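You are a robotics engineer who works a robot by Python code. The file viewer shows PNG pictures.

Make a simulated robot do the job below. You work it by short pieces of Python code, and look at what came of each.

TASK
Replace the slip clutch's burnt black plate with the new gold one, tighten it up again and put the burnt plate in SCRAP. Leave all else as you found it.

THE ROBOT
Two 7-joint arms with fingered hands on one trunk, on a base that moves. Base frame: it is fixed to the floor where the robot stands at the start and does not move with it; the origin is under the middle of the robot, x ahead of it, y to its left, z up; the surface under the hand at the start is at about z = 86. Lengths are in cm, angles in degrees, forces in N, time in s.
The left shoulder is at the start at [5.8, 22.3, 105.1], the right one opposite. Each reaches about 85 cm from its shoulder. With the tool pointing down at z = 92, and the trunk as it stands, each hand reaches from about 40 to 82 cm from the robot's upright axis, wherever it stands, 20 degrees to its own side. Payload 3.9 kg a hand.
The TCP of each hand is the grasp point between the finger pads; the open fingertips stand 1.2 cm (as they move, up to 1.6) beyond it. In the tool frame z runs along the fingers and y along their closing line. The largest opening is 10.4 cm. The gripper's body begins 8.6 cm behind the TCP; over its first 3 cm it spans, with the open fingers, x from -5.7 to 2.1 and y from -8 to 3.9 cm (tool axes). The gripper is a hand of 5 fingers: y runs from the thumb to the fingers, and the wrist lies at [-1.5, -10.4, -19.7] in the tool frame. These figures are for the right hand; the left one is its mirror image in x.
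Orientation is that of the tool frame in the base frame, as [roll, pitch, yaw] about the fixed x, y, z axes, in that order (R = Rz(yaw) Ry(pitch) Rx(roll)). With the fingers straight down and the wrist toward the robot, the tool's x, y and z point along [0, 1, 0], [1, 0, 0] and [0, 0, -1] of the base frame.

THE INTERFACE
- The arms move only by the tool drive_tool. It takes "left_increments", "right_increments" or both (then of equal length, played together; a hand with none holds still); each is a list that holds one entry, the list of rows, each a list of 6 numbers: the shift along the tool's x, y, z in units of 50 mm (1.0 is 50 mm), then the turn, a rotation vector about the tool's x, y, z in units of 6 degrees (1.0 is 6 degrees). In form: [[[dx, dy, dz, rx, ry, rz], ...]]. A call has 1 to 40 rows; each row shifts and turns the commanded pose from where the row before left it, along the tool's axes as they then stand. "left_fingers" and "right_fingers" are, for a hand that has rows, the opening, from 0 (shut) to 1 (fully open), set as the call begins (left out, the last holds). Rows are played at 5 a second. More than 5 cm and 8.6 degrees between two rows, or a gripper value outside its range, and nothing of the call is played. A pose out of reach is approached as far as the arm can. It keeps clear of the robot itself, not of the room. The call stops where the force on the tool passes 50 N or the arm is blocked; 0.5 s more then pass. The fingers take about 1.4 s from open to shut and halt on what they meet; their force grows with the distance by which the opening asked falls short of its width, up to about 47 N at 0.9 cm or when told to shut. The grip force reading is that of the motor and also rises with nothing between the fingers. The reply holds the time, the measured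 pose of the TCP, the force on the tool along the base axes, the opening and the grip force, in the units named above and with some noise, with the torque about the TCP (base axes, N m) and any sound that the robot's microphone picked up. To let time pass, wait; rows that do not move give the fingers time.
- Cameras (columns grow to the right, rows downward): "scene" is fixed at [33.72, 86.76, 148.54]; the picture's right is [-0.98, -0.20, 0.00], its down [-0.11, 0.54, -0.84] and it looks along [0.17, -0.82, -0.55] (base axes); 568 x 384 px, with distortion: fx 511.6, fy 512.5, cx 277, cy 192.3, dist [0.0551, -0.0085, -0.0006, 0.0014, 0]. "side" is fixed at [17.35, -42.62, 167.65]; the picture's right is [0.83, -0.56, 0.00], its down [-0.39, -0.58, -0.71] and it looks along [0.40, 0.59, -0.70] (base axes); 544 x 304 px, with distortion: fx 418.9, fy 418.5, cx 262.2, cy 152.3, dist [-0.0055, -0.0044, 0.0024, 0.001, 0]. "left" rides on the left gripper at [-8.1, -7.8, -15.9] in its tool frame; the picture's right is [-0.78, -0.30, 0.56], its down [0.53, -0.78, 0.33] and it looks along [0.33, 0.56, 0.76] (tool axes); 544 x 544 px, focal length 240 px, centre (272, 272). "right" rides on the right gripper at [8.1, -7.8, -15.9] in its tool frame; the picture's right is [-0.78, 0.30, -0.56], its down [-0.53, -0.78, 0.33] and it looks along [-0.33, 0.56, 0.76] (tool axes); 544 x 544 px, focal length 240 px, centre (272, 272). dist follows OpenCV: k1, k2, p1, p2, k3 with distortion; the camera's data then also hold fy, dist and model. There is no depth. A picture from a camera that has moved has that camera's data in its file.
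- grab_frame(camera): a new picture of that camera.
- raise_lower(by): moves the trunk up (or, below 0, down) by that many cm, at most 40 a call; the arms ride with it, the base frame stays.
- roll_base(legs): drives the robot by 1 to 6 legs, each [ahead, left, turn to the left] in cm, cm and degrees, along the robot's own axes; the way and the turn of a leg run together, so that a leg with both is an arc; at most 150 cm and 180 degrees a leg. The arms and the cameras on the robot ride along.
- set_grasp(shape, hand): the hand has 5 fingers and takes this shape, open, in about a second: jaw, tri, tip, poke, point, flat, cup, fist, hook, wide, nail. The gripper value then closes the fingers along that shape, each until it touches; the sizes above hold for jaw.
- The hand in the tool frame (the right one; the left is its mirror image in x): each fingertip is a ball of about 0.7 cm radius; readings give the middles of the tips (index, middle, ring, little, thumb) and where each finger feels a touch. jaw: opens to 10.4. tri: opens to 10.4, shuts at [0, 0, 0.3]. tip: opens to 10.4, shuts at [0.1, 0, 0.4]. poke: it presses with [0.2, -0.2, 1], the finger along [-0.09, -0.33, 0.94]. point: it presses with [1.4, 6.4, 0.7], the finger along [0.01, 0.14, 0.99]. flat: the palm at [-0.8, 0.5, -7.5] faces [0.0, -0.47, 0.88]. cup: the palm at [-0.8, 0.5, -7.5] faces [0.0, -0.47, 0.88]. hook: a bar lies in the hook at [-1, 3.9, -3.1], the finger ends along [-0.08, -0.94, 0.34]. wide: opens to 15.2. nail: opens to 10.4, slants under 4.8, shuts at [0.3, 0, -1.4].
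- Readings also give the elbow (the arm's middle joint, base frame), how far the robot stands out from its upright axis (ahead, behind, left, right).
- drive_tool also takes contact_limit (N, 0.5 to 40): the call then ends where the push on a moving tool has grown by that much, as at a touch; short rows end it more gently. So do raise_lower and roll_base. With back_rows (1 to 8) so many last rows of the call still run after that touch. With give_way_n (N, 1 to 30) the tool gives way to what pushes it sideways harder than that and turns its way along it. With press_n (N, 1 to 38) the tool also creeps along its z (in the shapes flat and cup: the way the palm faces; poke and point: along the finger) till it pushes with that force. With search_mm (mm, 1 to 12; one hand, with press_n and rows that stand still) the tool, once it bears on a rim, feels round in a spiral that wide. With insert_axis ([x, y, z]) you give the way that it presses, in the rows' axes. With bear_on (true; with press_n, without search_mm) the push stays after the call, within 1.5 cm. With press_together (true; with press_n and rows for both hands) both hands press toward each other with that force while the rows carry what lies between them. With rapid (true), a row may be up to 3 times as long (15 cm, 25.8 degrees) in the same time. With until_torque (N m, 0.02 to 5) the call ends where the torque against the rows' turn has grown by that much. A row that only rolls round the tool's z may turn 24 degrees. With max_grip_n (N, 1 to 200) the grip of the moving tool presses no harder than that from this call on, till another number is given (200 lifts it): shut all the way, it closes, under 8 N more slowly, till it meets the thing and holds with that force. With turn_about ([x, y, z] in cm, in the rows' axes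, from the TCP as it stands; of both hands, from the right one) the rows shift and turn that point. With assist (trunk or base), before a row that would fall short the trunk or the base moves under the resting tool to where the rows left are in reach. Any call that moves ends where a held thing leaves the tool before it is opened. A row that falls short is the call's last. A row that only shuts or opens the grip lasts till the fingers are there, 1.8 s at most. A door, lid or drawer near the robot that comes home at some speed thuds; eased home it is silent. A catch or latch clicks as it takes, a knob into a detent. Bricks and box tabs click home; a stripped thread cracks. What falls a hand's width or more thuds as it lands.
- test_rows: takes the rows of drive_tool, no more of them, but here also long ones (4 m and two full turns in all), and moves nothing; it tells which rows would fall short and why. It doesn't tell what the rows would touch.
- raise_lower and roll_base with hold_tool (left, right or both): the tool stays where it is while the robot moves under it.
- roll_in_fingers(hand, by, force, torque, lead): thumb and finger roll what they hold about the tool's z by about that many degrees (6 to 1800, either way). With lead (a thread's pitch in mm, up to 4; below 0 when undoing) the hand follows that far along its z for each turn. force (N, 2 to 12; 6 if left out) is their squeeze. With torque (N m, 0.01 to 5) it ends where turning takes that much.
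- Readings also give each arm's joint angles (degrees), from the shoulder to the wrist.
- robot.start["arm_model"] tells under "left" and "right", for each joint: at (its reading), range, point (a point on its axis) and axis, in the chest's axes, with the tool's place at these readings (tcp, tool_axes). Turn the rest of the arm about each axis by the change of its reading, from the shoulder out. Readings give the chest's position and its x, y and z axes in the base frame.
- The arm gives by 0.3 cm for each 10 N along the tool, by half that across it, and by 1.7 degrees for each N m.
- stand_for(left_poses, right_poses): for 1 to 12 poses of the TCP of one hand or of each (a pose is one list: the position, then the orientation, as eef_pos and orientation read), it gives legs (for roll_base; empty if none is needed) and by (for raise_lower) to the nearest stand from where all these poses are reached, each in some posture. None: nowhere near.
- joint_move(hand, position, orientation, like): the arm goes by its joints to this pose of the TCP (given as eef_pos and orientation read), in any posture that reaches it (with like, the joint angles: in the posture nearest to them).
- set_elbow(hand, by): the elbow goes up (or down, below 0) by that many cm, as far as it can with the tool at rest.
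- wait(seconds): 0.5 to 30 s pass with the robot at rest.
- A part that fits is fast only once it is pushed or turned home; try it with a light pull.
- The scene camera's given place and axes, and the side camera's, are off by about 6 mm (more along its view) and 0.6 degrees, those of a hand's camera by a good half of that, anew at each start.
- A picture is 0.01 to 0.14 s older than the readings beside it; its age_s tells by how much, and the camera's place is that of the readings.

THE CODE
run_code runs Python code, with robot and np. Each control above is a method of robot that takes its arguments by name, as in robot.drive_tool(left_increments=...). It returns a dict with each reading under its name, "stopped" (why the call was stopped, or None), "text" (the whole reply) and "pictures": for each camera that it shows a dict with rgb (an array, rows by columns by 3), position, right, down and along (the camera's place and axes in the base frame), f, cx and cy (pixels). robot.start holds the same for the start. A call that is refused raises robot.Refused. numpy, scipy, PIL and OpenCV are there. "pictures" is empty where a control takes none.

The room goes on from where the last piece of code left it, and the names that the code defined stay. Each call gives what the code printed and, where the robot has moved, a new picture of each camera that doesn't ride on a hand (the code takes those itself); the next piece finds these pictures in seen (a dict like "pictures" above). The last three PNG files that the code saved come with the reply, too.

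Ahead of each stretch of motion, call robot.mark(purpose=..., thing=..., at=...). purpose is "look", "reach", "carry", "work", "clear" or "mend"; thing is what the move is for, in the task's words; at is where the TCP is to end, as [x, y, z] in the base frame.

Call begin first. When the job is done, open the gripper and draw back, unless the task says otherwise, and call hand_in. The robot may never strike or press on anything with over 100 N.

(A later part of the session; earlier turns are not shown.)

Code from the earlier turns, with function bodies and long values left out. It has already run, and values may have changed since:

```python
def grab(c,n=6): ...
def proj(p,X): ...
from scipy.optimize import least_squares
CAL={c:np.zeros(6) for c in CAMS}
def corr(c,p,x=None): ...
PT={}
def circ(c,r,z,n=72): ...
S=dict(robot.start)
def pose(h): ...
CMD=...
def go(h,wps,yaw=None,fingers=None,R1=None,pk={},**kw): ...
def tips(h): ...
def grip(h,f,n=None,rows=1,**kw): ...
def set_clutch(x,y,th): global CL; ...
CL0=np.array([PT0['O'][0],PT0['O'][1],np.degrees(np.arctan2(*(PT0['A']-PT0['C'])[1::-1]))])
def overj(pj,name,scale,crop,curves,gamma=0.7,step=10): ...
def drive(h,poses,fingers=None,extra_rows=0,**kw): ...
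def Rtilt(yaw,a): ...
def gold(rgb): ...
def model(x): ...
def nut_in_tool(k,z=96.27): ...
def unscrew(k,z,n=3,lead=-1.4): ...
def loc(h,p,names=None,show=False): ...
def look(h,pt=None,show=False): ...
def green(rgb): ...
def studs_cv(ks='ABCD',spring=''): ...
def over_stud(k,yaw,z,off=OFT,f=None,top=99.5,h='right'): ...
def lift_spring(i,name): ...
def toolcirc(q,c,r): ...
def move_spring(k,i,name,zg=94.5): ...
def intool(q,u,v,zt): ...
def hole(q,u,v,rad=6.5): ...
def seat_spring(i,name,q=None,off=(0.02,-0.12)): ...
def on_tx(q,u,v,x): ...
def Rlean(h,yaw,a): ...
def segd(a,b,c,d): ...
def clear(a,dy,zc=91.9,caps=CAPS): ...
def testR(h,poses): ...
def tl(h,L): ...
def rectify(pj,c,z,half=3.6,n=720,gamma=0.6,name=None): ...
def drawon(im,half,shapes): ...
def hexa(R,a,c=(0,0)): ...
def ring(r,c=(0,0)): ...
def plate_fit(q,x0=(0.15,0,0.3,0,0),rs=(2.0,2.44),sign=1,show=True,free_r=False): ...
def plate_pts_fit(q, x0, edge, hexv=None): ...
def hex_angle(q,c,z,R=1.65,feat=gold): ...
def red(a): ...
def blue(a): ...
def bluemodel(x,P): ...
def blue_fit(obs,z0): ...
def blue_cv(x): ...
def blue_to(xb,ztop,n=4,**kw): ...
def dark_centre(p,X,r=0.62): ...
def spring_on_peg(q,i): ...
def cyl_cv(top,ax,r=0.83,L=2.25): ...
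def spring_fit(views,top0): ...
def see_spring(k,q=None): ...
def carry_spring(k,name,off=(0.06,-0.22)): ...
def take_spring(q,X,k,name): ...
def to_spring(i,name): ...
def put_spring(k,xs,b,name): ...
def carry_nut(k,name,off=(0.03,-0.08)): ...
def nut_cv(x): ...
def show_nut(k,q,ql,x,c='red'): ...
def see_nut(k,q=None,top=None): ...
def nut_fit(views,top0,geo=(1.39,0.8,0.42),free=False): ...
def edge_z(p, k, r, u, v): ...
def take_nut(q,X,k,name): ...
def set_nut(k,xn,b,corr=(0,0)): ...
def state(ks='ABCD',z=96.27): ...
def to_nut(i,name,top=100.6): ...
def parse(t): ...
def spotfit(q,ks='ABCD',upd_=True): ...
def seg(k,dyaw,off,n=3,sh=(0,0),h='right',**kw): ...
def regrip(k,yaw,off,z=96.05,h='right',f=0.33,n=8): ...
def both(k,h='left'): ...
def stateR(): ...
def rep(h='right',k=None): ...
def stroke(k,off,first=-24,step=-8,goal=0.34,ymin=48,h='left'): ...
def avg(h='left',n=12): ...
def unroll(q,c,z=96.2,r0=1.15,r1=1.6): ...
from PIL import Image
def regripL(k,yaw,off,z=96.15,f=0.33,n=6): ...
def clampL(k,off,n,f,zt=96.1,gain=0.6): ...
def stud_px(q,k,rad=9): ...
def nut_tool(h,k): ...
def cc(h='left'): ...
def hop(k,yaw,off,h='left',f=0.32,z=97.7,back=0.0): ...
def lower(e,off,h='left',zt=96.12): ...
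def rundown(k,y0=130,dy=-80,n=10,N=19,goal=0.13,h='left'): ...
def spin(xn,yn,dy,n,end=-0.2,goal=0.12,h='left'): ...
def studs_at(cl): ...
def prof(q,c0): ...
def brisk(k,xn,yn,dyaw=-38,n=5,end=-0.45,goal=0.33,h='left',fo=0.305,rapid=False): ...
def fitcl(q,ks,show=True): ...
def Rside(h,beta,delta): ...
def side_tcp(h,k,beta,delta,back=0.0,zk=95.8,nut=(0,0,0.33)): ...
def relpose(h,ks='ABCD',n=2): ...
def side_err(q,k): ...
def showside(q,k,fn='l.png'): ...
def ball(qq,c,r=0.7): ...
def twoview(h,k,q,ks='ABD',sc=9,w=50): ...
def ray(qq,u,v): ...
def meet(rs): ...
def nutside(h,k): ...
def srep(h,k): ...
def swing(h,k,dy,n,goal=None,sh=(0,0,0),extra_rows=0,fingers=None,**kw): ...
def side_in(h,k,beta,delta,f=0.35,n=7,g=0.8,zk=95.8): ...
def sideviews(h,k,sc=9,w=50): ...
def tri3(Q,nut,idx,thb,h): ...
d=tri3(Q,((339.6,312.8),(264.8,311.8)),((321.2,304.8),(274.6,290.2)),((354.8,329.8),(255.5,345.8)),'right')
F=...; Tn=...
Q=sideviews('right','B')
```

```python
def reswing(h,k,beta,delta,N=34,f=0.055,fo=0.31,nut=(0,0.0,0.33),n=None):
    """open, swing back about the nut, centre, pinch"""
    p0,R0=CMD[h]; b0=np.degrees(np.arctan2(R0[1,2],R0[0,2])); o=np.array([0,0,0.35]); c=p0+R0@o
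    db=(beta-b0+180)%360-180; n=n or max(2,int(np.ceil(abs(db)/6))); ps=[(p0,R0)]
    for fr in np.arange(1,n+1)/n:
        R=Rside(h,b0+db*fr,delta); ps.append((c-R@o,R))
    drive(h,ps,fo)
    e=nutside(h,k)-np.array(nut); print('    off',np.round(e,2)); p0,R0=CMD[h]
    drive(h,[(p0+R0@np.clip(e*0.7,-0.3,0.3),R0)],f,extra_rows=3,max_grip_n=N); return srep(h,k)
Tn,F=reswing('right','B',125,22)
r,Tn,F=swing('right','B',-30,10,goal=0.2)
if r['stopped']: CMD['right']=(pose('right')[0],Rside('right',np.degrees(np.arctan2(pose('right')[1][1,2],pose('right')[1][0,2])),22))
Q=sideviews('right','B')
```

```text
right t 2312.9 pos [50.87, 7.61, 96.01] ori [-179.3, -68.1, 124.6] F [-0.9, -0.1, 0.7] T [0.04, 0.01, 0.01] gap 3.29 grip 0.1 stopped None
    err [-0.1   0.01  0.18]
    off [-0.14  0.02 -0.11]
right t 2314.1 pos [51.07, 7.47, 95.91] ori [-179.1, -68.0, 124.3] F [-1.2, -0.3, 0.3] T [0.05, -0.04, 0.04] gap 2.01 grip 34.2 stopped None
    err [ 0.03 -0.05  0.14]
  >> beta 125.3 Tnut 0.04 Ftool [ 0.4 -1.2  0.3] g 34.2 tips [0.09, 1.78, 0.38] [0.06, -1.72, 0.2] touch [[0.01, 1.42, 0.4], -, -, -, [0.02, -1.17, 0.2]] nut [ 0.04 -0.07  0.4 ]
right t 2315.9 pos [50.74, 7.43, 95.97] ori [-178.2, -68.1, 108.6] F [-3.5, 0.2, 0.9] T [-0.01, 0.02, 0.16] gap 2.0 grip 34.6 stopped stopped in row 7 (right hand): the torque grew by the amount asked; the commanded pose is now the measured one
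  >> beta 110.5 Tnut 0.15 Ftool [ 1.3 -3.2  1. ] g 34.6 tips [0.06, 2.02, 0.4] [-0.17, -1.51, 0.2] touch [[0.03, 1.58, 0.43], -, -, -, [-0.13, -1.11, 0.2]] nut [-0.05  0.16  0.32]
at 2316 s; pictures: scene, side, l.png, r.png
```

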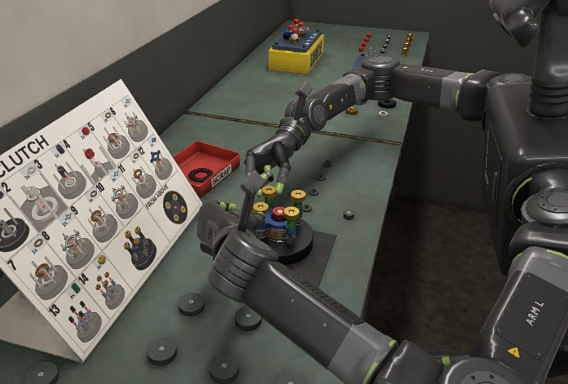

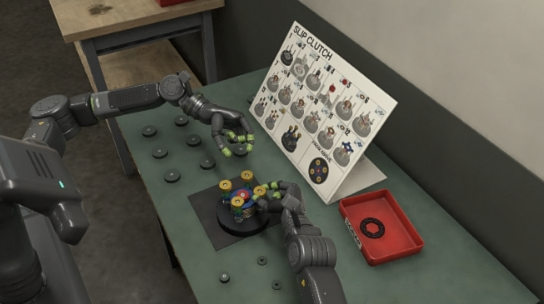

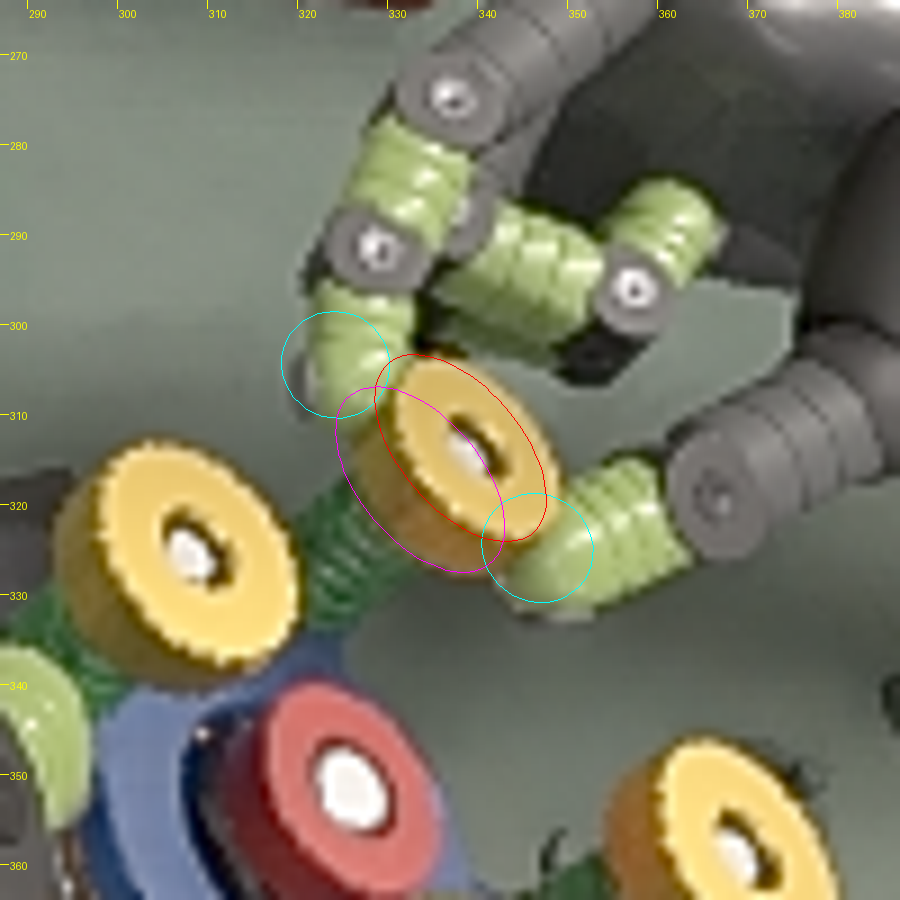

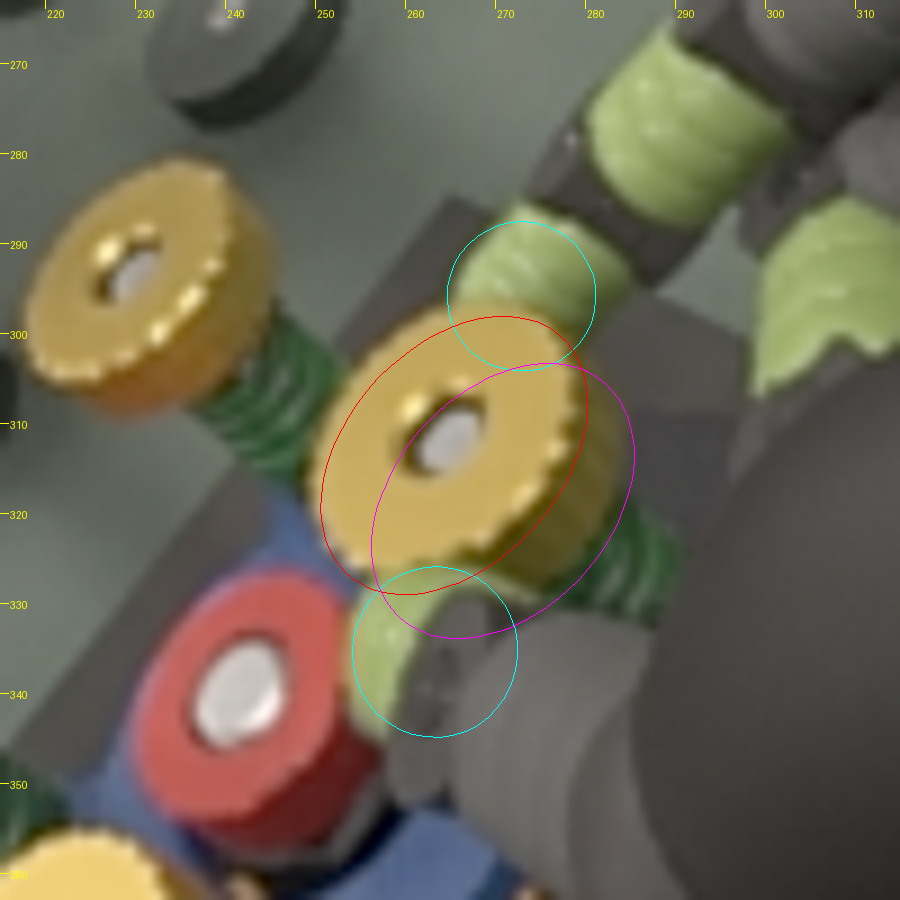

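```python
def windup(h,k,step=-5,nmax=4,goal=0.44):
    best=-1
    for i in range(nmax):
        F=pose(h)[1].T@np.array(S[h+'_force'])
        r,Tn,F=swing(h,k,step,2,sh=tuple(np.clip(F*0.015,-0.08,0.08)*(np.abs(F)>3)))
        if Tn>=goal or np.linalg.norm(F)>11 or (Tn>0.2 and Tn<best+0.015): break
        best=max(best,Tn)
    return Tn,F
QB0_=grab('left',4)
Tn,F=windup('right','B')
QB1_=grab('left',4)
W=Image.new('RGB',(1500,750))
for i,p in enumerate((QB0_,QB1_)): W.paste(Image.fromarray(np.clip(p['rgb'],0,255).astype(np.uint8)).crop((305,280,375,350)).resize((750,750),Image.BICUBIC),(750*i,0))
W.save('k.png')
```

```text
right t 2317.1 pos [50.57, 7.43, 95.94] ori [-178.5, -68.0, 103.9] F [-0.3, 1.2, 2.0] T [-0.02, 0.05, 0.31] gap 2.09 grip 34.1 stopped None
    err [-0.1   0.02 -0.03]
  >> beta 105.5 Tnut 0.31 Ftool [2.3 0.  0.4] g 34.1 tips [-0.03, 2.11, 0.39] [-0.19, -1.47, 0.11] touch [[0.02, 1.88, 0.31], -, -, -, [-0.15, -1.02, 0.16]] nut [-0.03  0.3   0.28]
right t 2318.0 pos [50.83, 7.01, 95.71] ori [-179.3, -67.9, 99.1] F [-3.1, -4.7, 0.0] T [0.02, -0.11, 0.07] gap 2.21 grip 34.3 stopped None
    err [ 0.19 -0.39 -0.26]
  >> beta 99.9 Tnut 0.06 Ftool [-1.6 -3.9 -3.8] g 34.3 tips [-0.02, 1.91, 0.24] [0.07, -1.48, 0.21] touch [[0.02, 1.63, 0.39], -, -, -, [-0.01, -1.07, 0.33]] nut [0.36 0.09 0.64]
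right t 2318.9 pos [50.81, 6.94, 95.78] ori [-178.9, -68.1, 93.8] F [-2.0, -5.9, 0.5] T [0.0, -0.02, 0.15] gap 2.16 grip 34.0 stopped None
    err [ 0.25 -0.4  -0.21]
  >> beta 95.0 Tnut 0.14 Ftool [-1.7 -2.5 -5.5] g 34.0 tips [-0.02, 1.91, 0.24] [0.01, -1.43, 0.25] touch [[0.01, 1.46, 0.42], -, -, -, [0.04, -1.09, 0.23]] nut [0.32 0.05 0.74]
right t 2320.1 pos [51.24, 6.44, 95.86] ori [-178.5, -67.9, 88.0] F [-1.7, -5.7, 0.4] T [-0.02, 0.01, 0.0] gap 0.9 grip 26.7 stopped stopped in row 2 (right hand): the held thing left the tool; the commanded pose is now the measured one
  >> beta 89.6 Tnut -0.01 Ftool [-1.8 -1.6 -5.4] g 26.7 tips [0.1, 0.77, 0.18] [-0.02, -0.68, 0.1] touch [[0.45, 0.78, 1.0], -, -, -, [0.44, -0.88, 1.06]] nut [ 0.43 -0.46  1.23]
at 2320 s; pictures: scene, side, k.png
```

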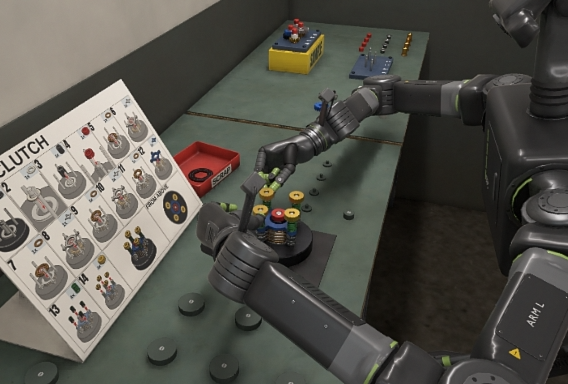

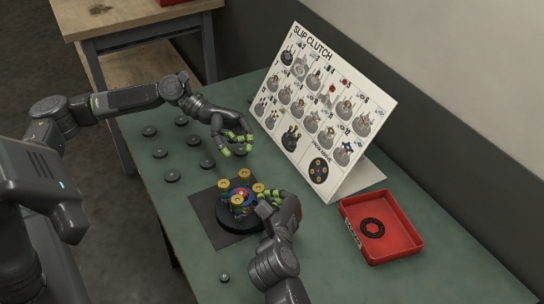

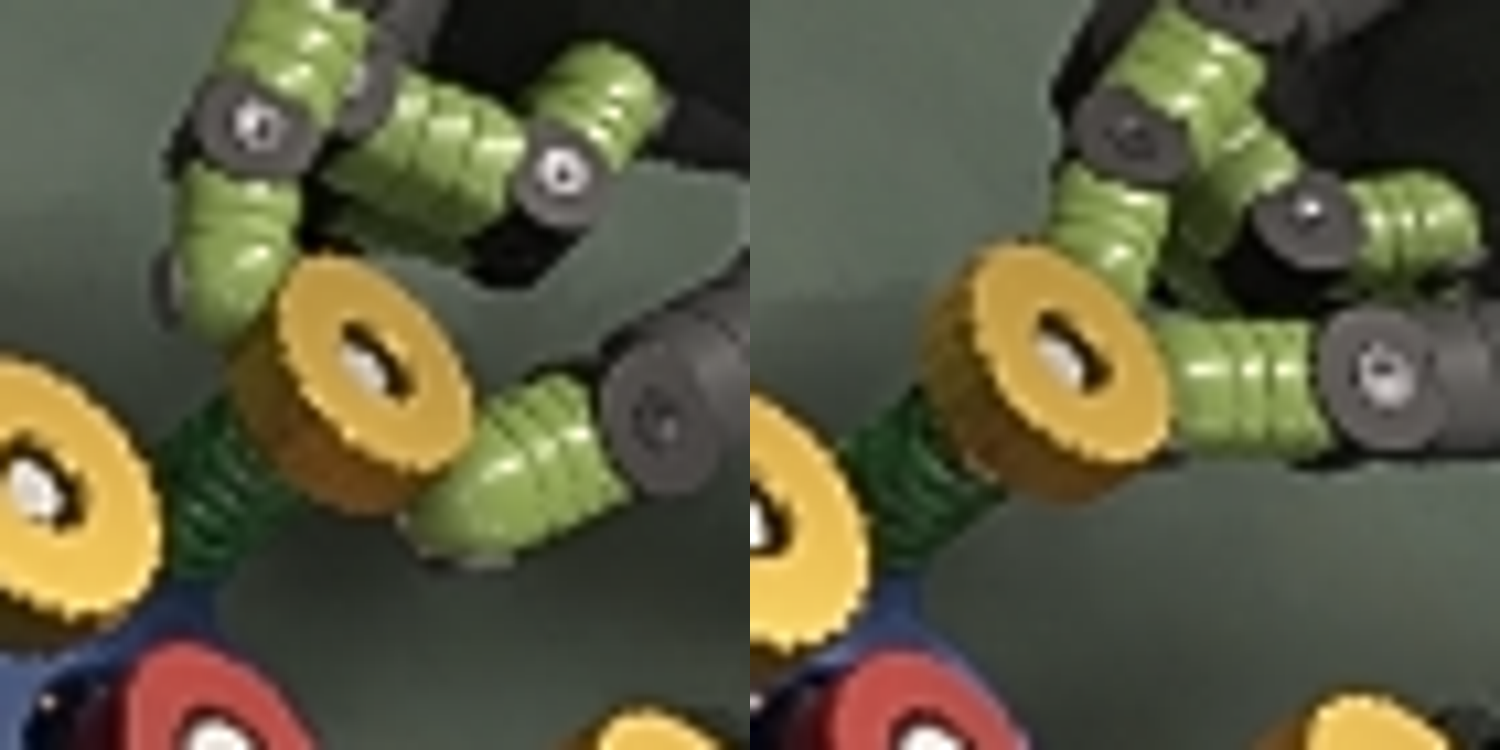

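```python
robot.mark(purpose="mend", thing="third thumb nut to tighten", at=[51.0,7.8,95.9])
grip('right',0.34,rows=2)
pl=grab('left',3); ql=corr('left',pl); ql['rgb']=pl['rgb']
pr=grab('right',3); qr=corr('right',pr); qr['rgb']=pr['rgb']
for qq,fn in ((ql,'l.png'),(qr,'r.png')):
    u0,v0=proj(qq,PT['O'])[0]
    overj(qq,fn,6,(int(u0-80),int(v0-80),int(u0+80),int(v0+80)),[(PT[k],'cyan') for k in 'ABCDO']+[(circ(PT[k],1.39,96.22),'red') for k in 'ABCD'])
```

```text
right t 2321.8 pos [51.24, 6.42, 95.68] ori [-178.7, -67.7, 88.0] F [0.0, -0.5, 0.1] T [0.01, 0.02, -0.03] gap 3.69 grip 0.1 stopped None
    err [ 0.   -0.02 -0.18]
    tips [-0.07, 2.46, 0.35] [-0.03, -2.51, 0.28] touch [] ['right_mean force: [-0.06, -0.33, -0.12]']
at 2322 s; pictures: scene, side, l.png, r.png
```

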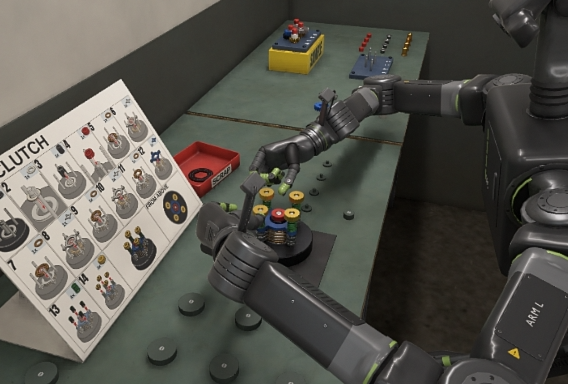

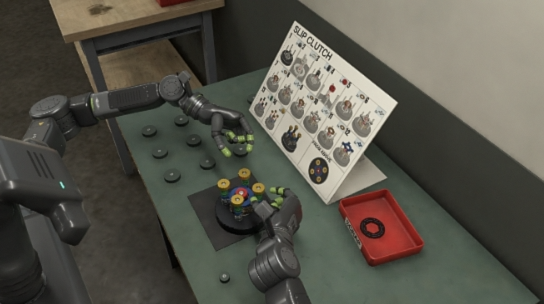

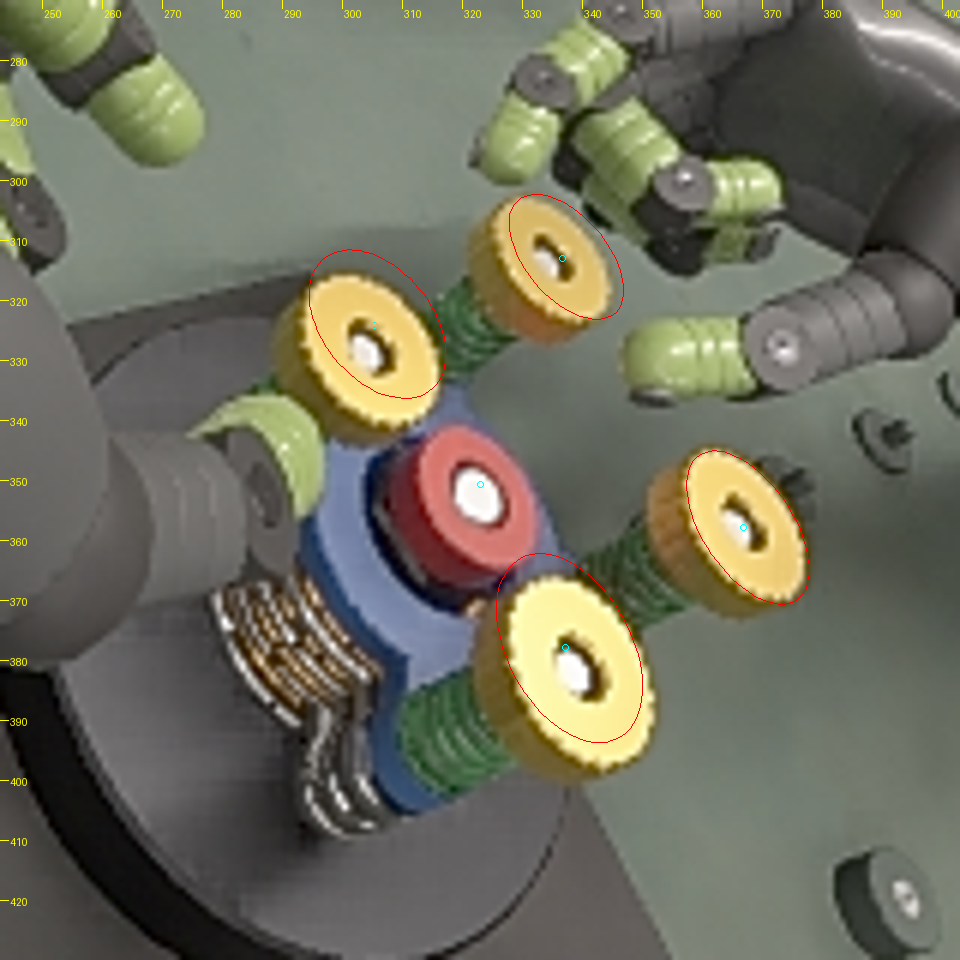

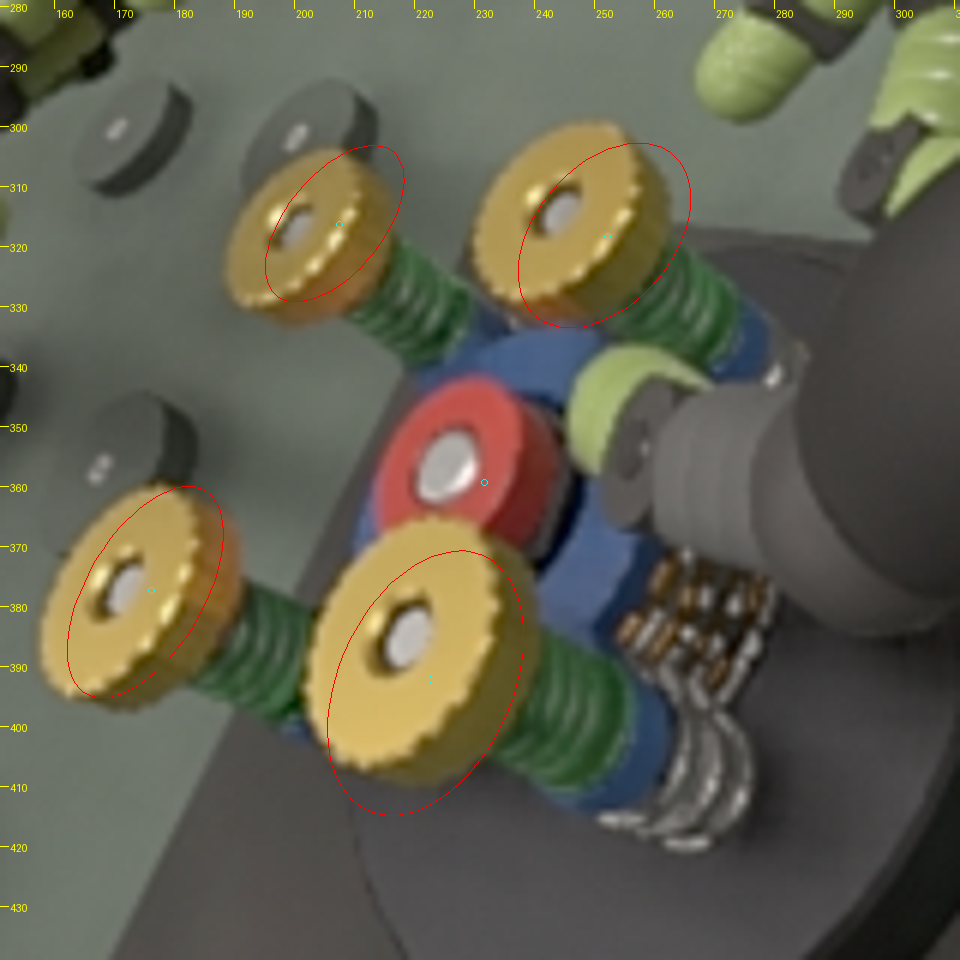

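```python
def fit2(obs,show=True):
    """clutch pose from stud spots seen by both hand cameras, each allowed a small error"""
    c0=CL.copy(); hs=list(obs)
    def f(x):
        s=studs_at(x[:3]); s['O']=np.array([x[0],x[1],93.73]); r=[]
        for i,h in enumerate(hs):
            p,d=obs[h]; qq=corr(h,p,CAL[h]+x[3+6*i:9+6*i])
            r.append(((proj(qq,np.array([s[k] for k in d]))-np.array(list(d.values())))/0.5).ravel()); r.append(x[3+6*i:9+6*i]/np.array([.1,.1,.1,.12,.12,.12]))
        return np.concatenate(r)
    s=least_squares(f,np.r_[c0,np.zeros(6*len(hs))],loss='soft_l1',f_scale=1.5)
    if show: print('clutch',np.round(s.x[:3],2),'cam',np.round(s.x[3:],2),'cost',round(s.cost,1))
    return s.x[:3]
x=fit2({'left':(pl,{'A':(304,328.7),'B':(334.2,313.3),'C':(365.7,357.6),'D':(338.6,381.8),'O':(322.5,352.3)}),
        'right':(pr,{'A':(200.5,317),'B':(244.7,314.3),'C':(218.8,385),'D':(172,377.3),'O':(225.5,356.5)})})
set_clutch(*x); print({k:np.round(PT[k],2) for k in 'ABCD'}, 'moved',np.round(CL-CL0,2))
```

```text
clutch [48.14 11.31 46.74] cam [-0.22 -0.04 -0.02  0.01 -0.09  0.01  0.09  0.09 -0.09 -0.04  0.02 -0.01] cost 6.6
{'A': array([50.88, 14.22, 96.1 ]), 'B': array([51.05,  8.57, 96.1 ]), 'C': array([45.39,  8.39, 96.1 ]), 'D': array([45.22, 14.05, 96.1 ])} moved [ 0.32 -2.15  7.54]
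at 2322 s; pictures: none, as the robot has not moved
```

```python
CMD['right']=(pose('right')[0],Rside('right',89.6,22))
t,R1=side_tcp('right','B',112,22,nut=(0,0.05,0.25))
go('right',[t-np.array([0,-0.05,0.1])],R1=R1,pk=dict(vmax=0.8,acc=0.35,n=6),extra_rows=1)
print('nut in tool by readings',np.round(nutside('right','B'),2)); tips('right')
Q=sideviews('right','B')
```

```text
right t 2324.2 pos [50.78, 8.43, 95.83] ori [-179.2, -68.0, 110.7] F [-0.6, 0.3, -1.3] T [-0.01, -0.04, -0.01] gap 3.73 grip 0.1 stopped None
    err [-0.31  0.05  0.04]
nut in tool by readings [-0.02  0.3   0.04]
    tips [-0.07, 2.46, 0.35] [-0.03, -2.51, 0.28] touch [] []
at 2324 s; pictures: scene, side, l.png, r.png
```

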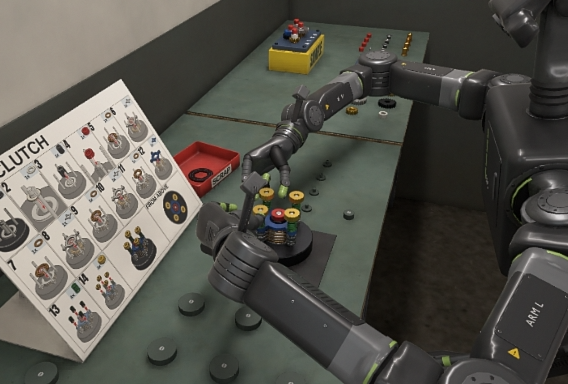

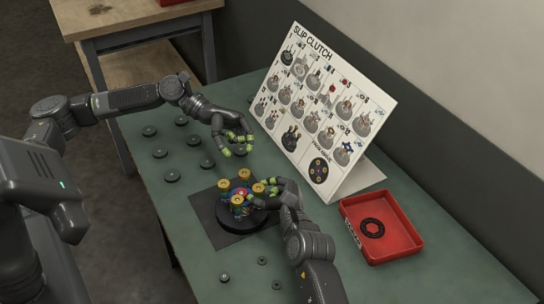

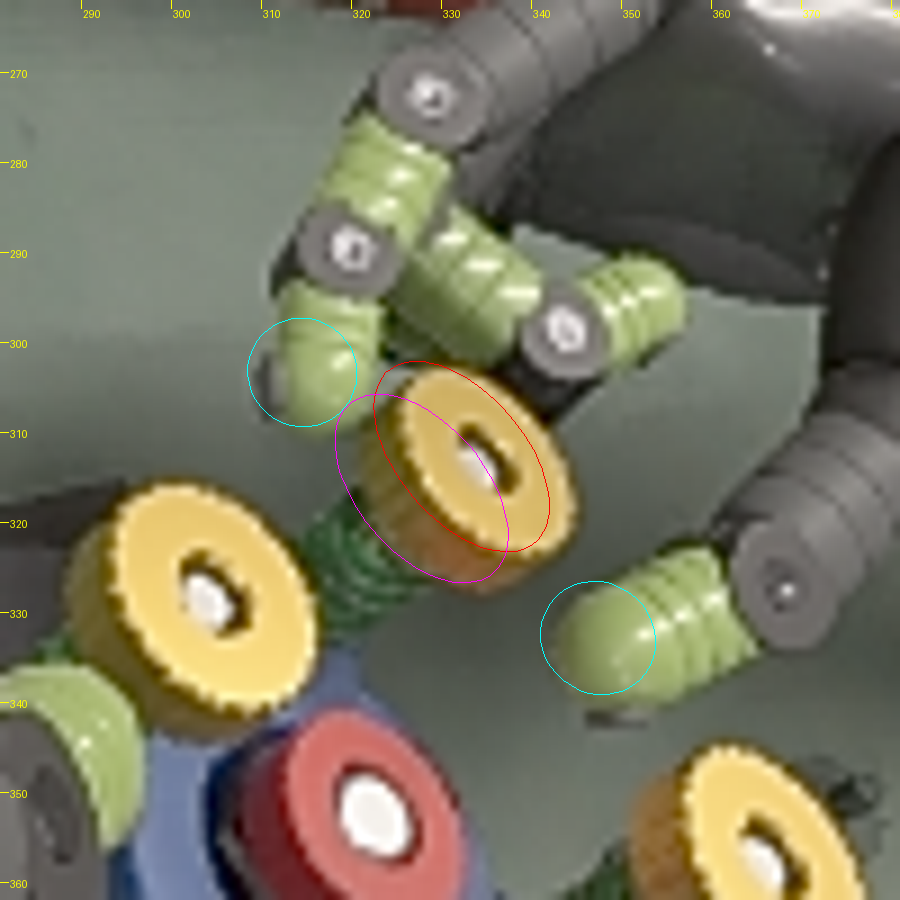

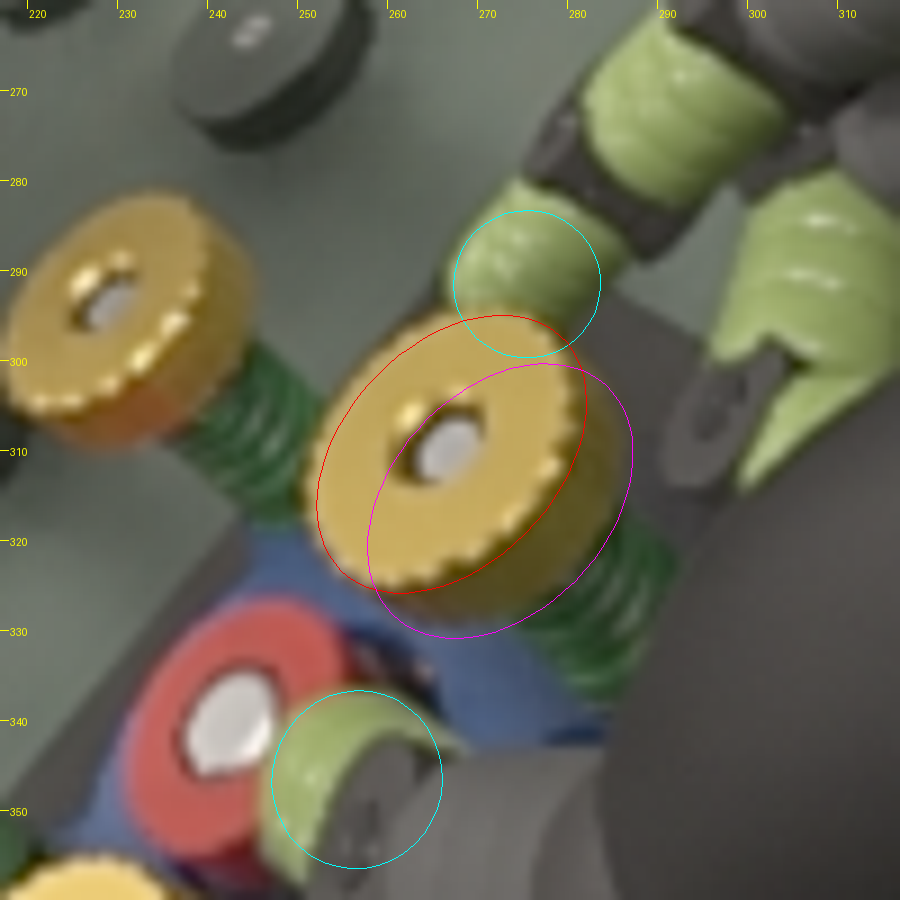

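```python
d=tri3(Q,((335.0,312.8),(265.4,309.6)),((316.8,304.2),(274.8,290.4)),((348.6,333.8),(255.6,345.0)),'right')
p0,R0=CMD['right']; e=R0.T@d
drive('right',[(p0+R0@np.array([0.5*e[0],0.7*(e[1]-0.05),0.5*(e[2]+0.15)]),R0)],0.06,extra_rows=3,max_grip_n=32); Tn,F=srep('right','B')
robot.mark(purpose="work", thing="third thumb nut to tighten", at=[51.0,8.4,95.9])
best=Tn
for i in range(3):
    if Tn<-0.14 or np.linalg.norm(F)>9: break
    r,Tn,F=swing('right','B',5,2,sh=tuple(np.clip(F*0.012,-0.06,0.06)*(np.abs(F)>3)))
```

```text
nut top [50.91  8.47 96.44] [0.06, 0.06]
    index [52.84  9.53 95.81] [0.12, 0.12]
    thumb [48.29  7.81 95.82] [0.1, 0.1]
    nut - mid of tips [ 0.34 -0.2   0.2 ] in tool [ 0.07  0.24 -0.36]
right t 2325.4 pos [50.86, 8.73, 95.96] ori [-178.5, -67.9, 110.3] F [-1.1, 3.5, 0.4] T [-0.05, 0.0, 0.03] gap 2.12 grip 32.0 stopped None
    err [-0.39  0.38  0.09]
  >> beta 111.9 Tnut 0.03 Ftool [1.7 0.3 3.2] g 32.0 tips [0.15, 1.87, 0.44] [-0.1, -1.46, 0.22] touch [[-0.06, 1.64, 0.16], -, -, -, [-0.01, -1.07, 0.06]] nut [-0.23  0.12 -0.15]
right t 2326.3 pos [50.88, 8.74, 95.97] ori [-178.7, -67.7, 115.5] F [-2.2, 0.9, 0.3] T [-0.01, -0.01, -0.01] gap 2.14 grip 32.2 stopped None
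    err [-0.37  0.35  0.12]
  >> beta 116.9 Tnut -0.02 Ftool [ 0.9 -1.6  1.5] g 32.2 tips [0.1, 1.76, 0.43] [-0.02, -1.61, 0.2] touch [[-0.03, 1.54, 0.23], -, -, -, [0.06, -1.04, 0.04]] nut [-0.24  0.07 -0.15]
right t 2327.0 pos [50.85, 8.72, 95.97] ori [-177.9, -67.9, 119.7] F [-3.5, 1.8, -0.1] T [0.04, -0.03, 0.02] gap 2.13 grip 32.0 stopped None
    err [-0.43  0.31  0.12]
  >> beta 122.0 Tnut 0.01 Ftool [ 1.1 -2.   3.2] g 32.0 tips [0.1, 1.91, 0.36] [-0.03, -1.47, 0.23] touch [[-0.01, 1.48, 0.18], -, -, -, [0.04, -1.06, 0.02]] nut [-0.25  0.09 -0.16]
right t 2327.9 pos [50.84, 8.71, 95.97] ori [-178.9, -68.2, 126.0] F [-3.2, 1.1, 0.5] T [0.03, 0.03, -0.01] gap 2.13 grip 32.6 stopped None
    err [-0.44  0.26  0.13]
  >> beta 127.2 Tnut -0.02 Ftool [ 1.5 -1.9  2.4] g 32.6 tips [0.1, 1.91, 0.36] [-0.03, -1.47, 0.23] touch [[0.02, 1.54, 0.18], -, -, -, [-0.04, -1.11, 0.1]] nut [-0.25  0.08 -0.16]
at 2328 s; pictures: scene, side
```

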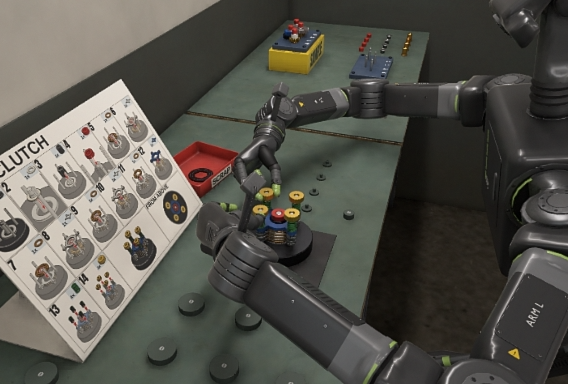

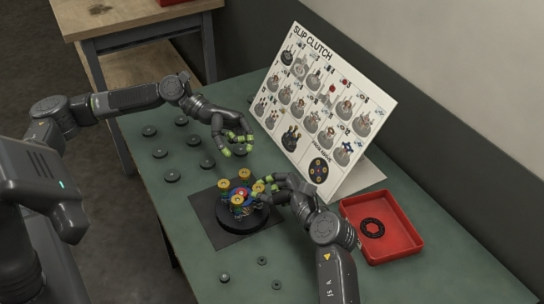

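```python
for i in range(7):
    F=pose('right')[1].T@np.array(S['right_force'])
    r,Tn,F=swing('right','B',-15 if i==0 else -3.5,5 if i==0 else 1,sh=tuple(np.clip(F*0.012,-0.06,0.06)*(np.abs(F)>3)))
    if Tn>0.13 or np.linalg.norm(F)>9: break
Q=sideviews('right','B')
```

```text
right t 2329.3 pos [50.84, 8.71, 95.83] ori [-178.4, -68.2, 110.6] F [-1.6, 5.8, 0.6] T [-0.02, -0.03, 0.04] gap 2.14 grip 31.4 stopped None
    err [-0.37  0.3  -0.01]
  >> beta 112.3 Tnut 0.04 Ftool [2.8 0.7 5.3] g 31.4 tips [0.1, 1.91, 0.36] [0.12, -1.44, 0.16] touch [[0.02, 1.59, 0.2], -, -, -, [0.06, -1.0, 0.16]] nut [-0.11  0.14 -0.19]
right t 2330.0 pos [50.83, 8.73, 95.83] ori [-179.3, -68.1, 107.7] F [-1.4, 6.6, -0.1] T [0.01, -0.01, 0.03] gap 2.14 grip 31.9 stopped None
    err [-0.34  0.27  0.02]
  >> beta 108.5 Tnut 0.03 Ftool [2.4 0.7 6.3] g 31.9 tips [0.1, 1.91, 0.36] [0.12, -1.44, 0.16] touch [[0.01, 1.7, 0.23], -, -, -, [0.06, -1.01, 0.16]] nut [-0.11  0.16 -0.2 ]
right t 2330.7 pos [50.57, 9.23, 95.83] ori [-177.9, -67.8, 103.4] F [-2.6, 14.1, -0.3] T [-0.03, 0.06, 0.09] gap 1.86 grip 31.8 stopped None
    err [-0.57  0.73  0.04]
  >> beta 105.7 Tnut 0.09 Ftool [ 5.1  1.2 13.3] g 31.8 tips [0.28, 0.68, 0.06] [0.36, -0.57, -0.1] touch [[0.21, 1.15, -0.97], [-0.72, 0.67, -2.99], -, -, [0.11, -0.9, -1.18]] nut [-0.31  0.29 -0.7 ]
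at 2331 s; pictures: scene, side, l.png, r.png
```

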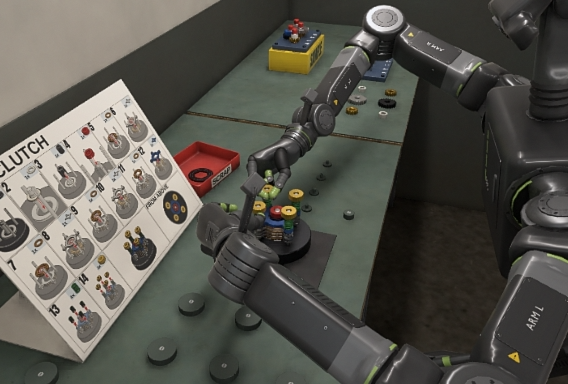

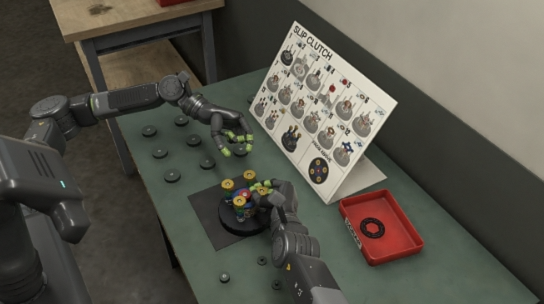

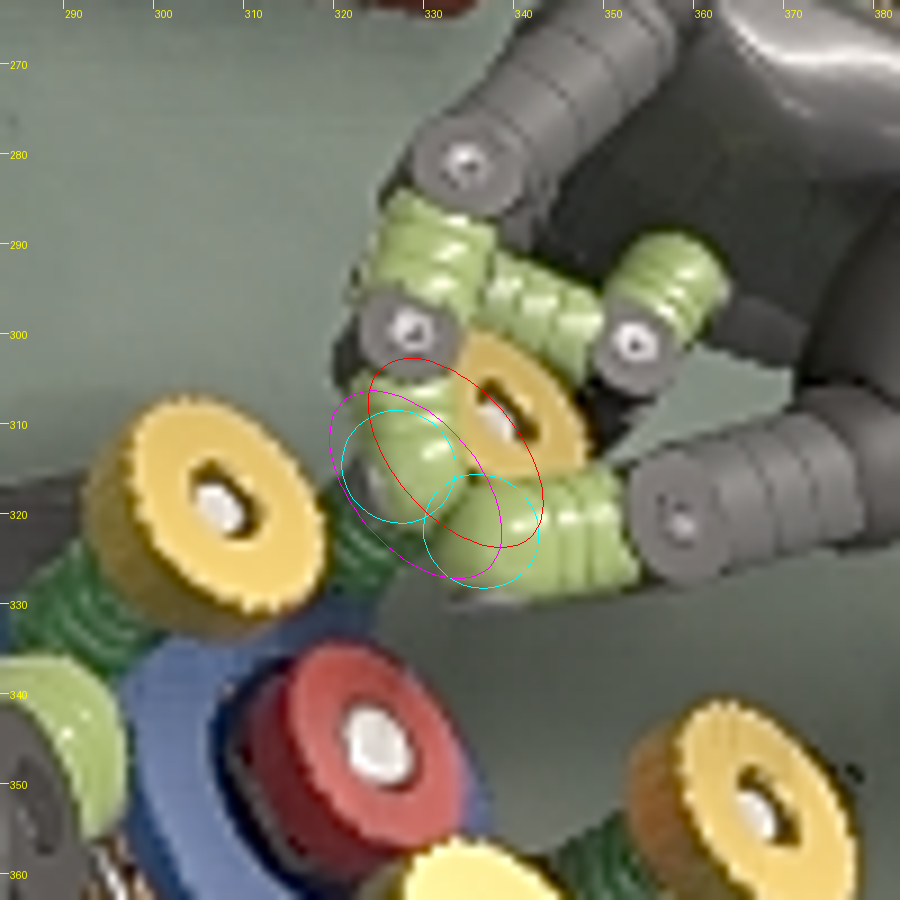

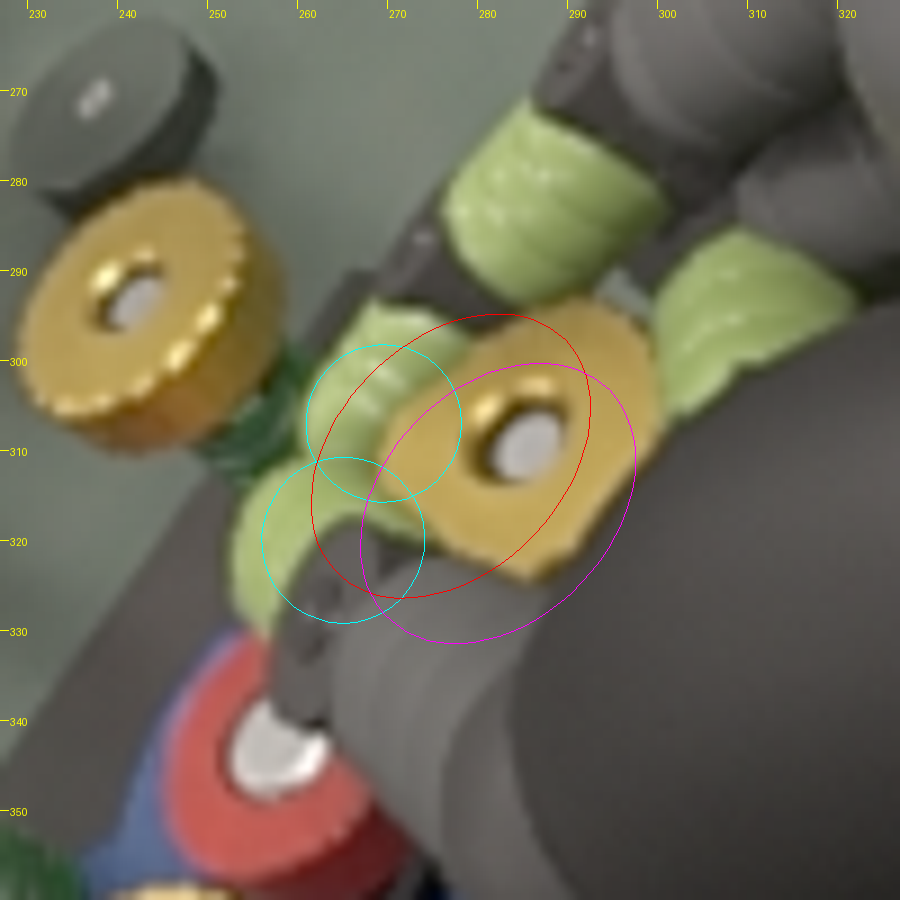

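```python
robot.mark(purpose="mend", thing="third thumb nut to tighten", at=[50.6,9.2,95.35])
grip('right',0.27,rows=2)
pl=grab('left',3); ql=corr('left',pl); ql['rgb']=pl['rgb']
pr=grab('right',3); qr=corr('right',pr); qr['rgb']=pr['rgb']
for qq,fn in ((ql,'l.png'),(qr,'r.png')):
    u0,v0=proj(qq,PT['O'])[0]
    overj(qq,fn,6,(int(u0-80),int(v0-80),int(u0+80),int(v0+80)),[(PT[k],'cyan') for k in 'ABCDO']+[(circ(PT[k],1.39,96.22),'red') for k in 'ABCD'])
print(S['right_fingertips'],S['right_elbow'],S['right_joint angles'])
```

```text
right t 2333.3 pos [50.99, 8.54, 95.97] ori [-178.0, -68.0, 102.9] F [2.9, -11.9, 4.2] T [-0.05, -0.05, -0.07] gap 3.02 grip 0.0 stopped None
    err [-0.15  0.04  0.18]
    tips [0.05, 2.1, 0.35] [0.06, -2.2, 0.3] touch ['right_touch: [-, [-0.65, 0.36, -2.38], -, -, -]'] ['right_mean force: [1.12, -5.47, 1.71]']
[[0.05, 2.1, 0.35], [-1.01, -0.35, -4.65], [-2.53, -0.78, -5.61], [-3.68, -0.78, -6.34], [0.06, -2.2, 0.3]] [33.49, -36.99, 113.89] [119.7, 30.4, -120.8, 106.3, -53.4, -6.3, -126.9]
at 2334 s; pictures: scene, side, l.png, r.png
```

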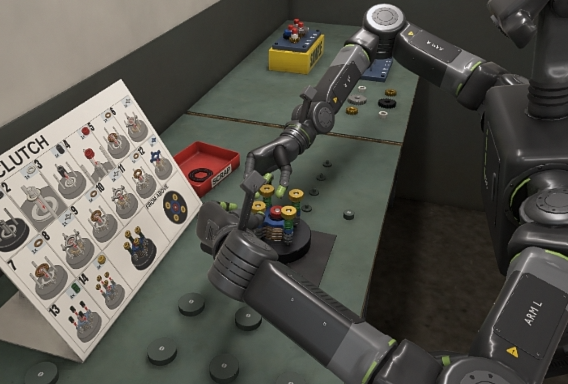

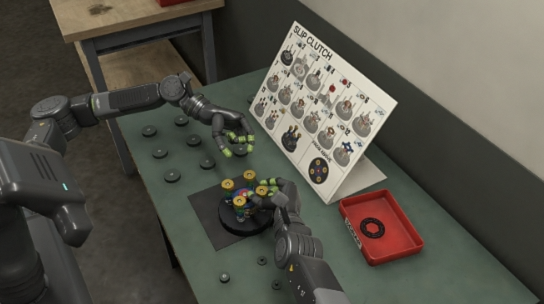

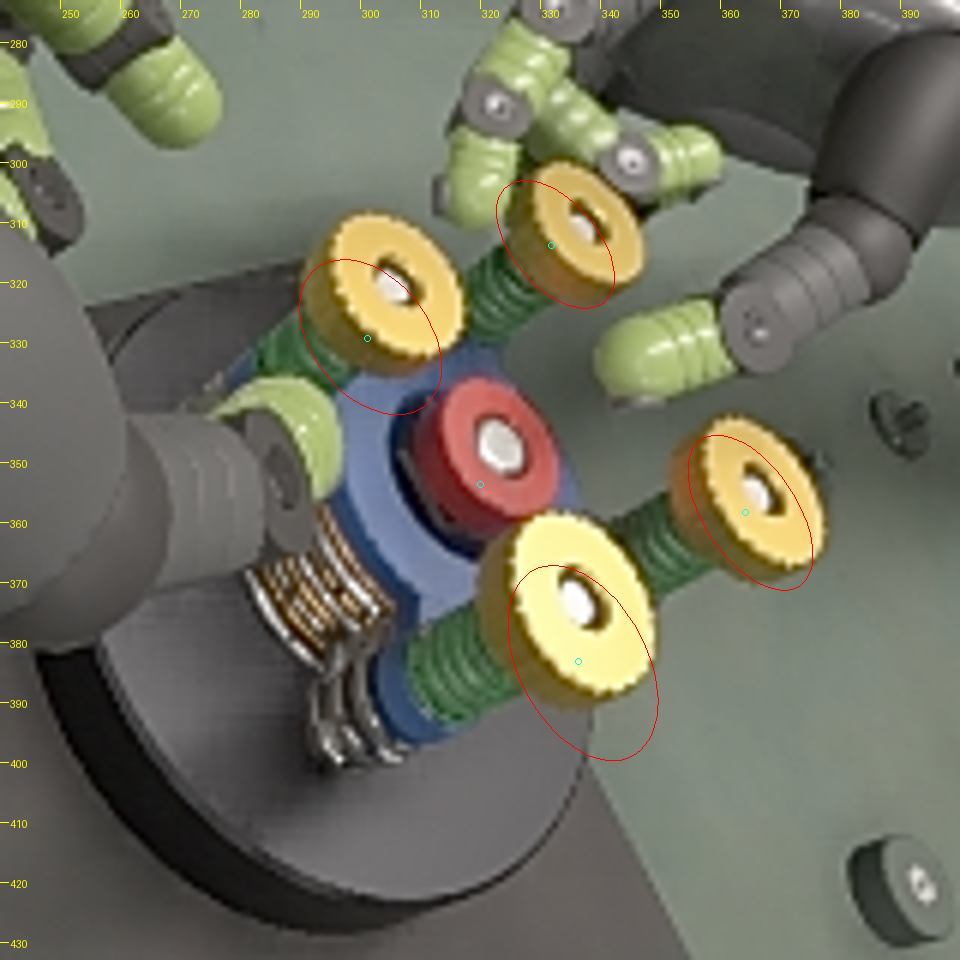

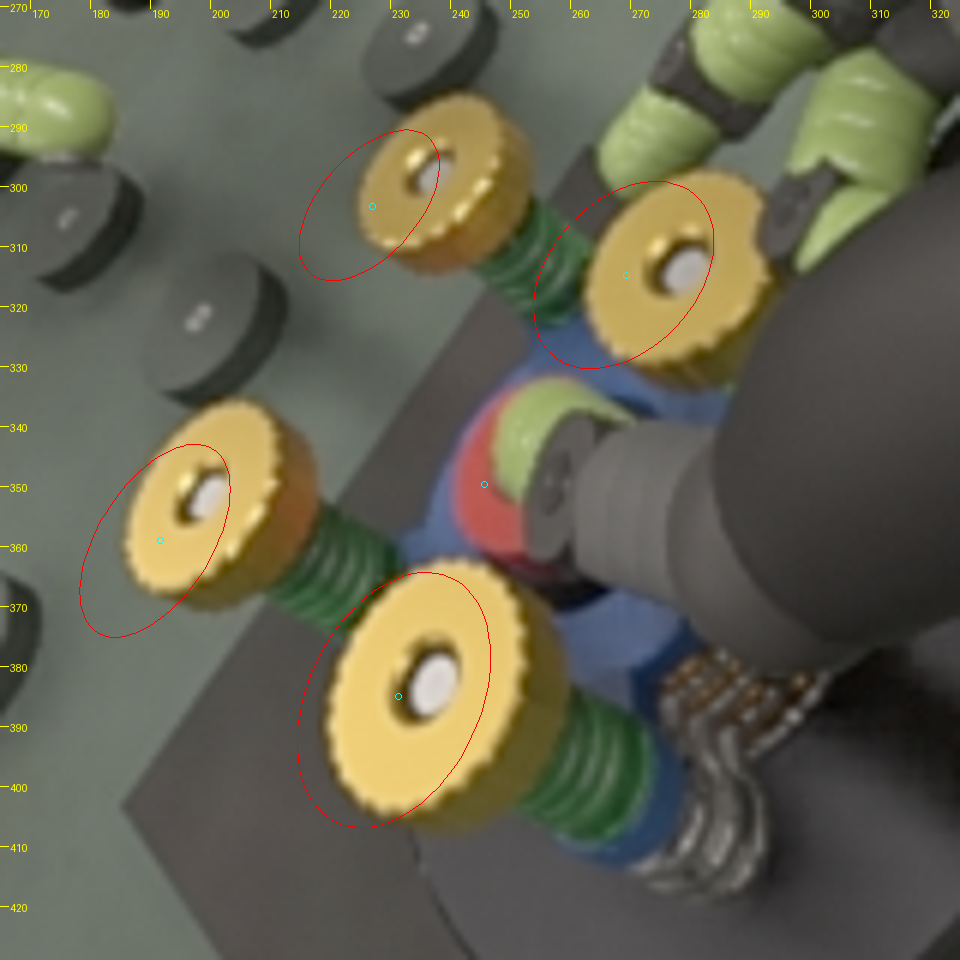

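```python
p0,R0=CMD['right']
drive('right',[(p0-R0[:,2]*0.45+[0,0,-0.25],R0),(p0-R0[:,2]*0.8+[0,0,-0.5],R0)],extra_rows=1); tips('right')
pl=grab('left',3); ql=corr('left',pl); ql['rgb']=pl['rgb']
pr=grab('right',3); qr=corr('right',pr); qr['rgb']=pr['rgb']
set_clutch(48.3,10.45,41)
def autoobs(h,p,ks):
    qq=corr(h,p); qq['rgb']=p['rgb']; d={}
    for k in ks:
        uv,n=stud_px(qq,k); d[k]=tuple(uv)
    return d
for i in range(2):
    ol,orr=autoobs('left',pl,'ABCD'),autoobs('right',pr,'ABCD'); set_clutch(*fit2({'left':(pl,ol),'right':(pr,orr)}))
print({k:np.round(PT[k],2) for k in 'ABCD'}, 'moved',np.round(CL-CL0,2),'nut in tool',np.round(nutside('right','B'),2))
for qq,fn,o in ((ql,'l.png',ol),(qr,'r.png',orr)):
    u0,v0=proj(qq,PT['O'])[0]
    overj(qq,fn,6,(int(u0-80),int(v0-80),int(u0+80),int(v0+80)),[(PT[k],'cyan') for k in 'ABCDO']+[(circ(PT[k],1.39,96.22),'red') for k in 'ABCD'])
```

```text
right t 2335.6 pos [51.01, 7.96, 95.51] ori [-178.2, -67.9, 103.2] F [0.5, 0.1, 0.5] T [0.0, 0.0, -0.05] gap 2.98 grip 0.1 stopped None
    err [-0.32  0.17 -0.08]
    tips [-0.04, 2.08, 0.35] [0.06, -2.2, 0.3] touch [] []
clutch [48.56 10.49 41.61] cam [-0.06  0.01 -0.04 -0.01 -0.03 -0.    0.06  0.02 -0.04  0.    0.02 -0.  ] cost 1.7
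clutch [48.56 10.48 41.56] cam [-0.06  0.01 -0.05 -0.01 -0.03 -0.    0.06  0.01 -0.05  0.    0.02 -0.  ] cost 2.0
{'A': array([51.56, 13.14, 96.1 ]), 'B': array([51.22,  7.49, 96.1 ]), 'C': array([45.57,  7.83, 96.1 ]), 'D': array([45.91, 13.47, 96.1 ])} moved [ 0.75 -2.98  2.36] nut in tool [ 0.08  0.08 -0.58]
at 2336 s; pictures: scene, side, l.png, r.png
```

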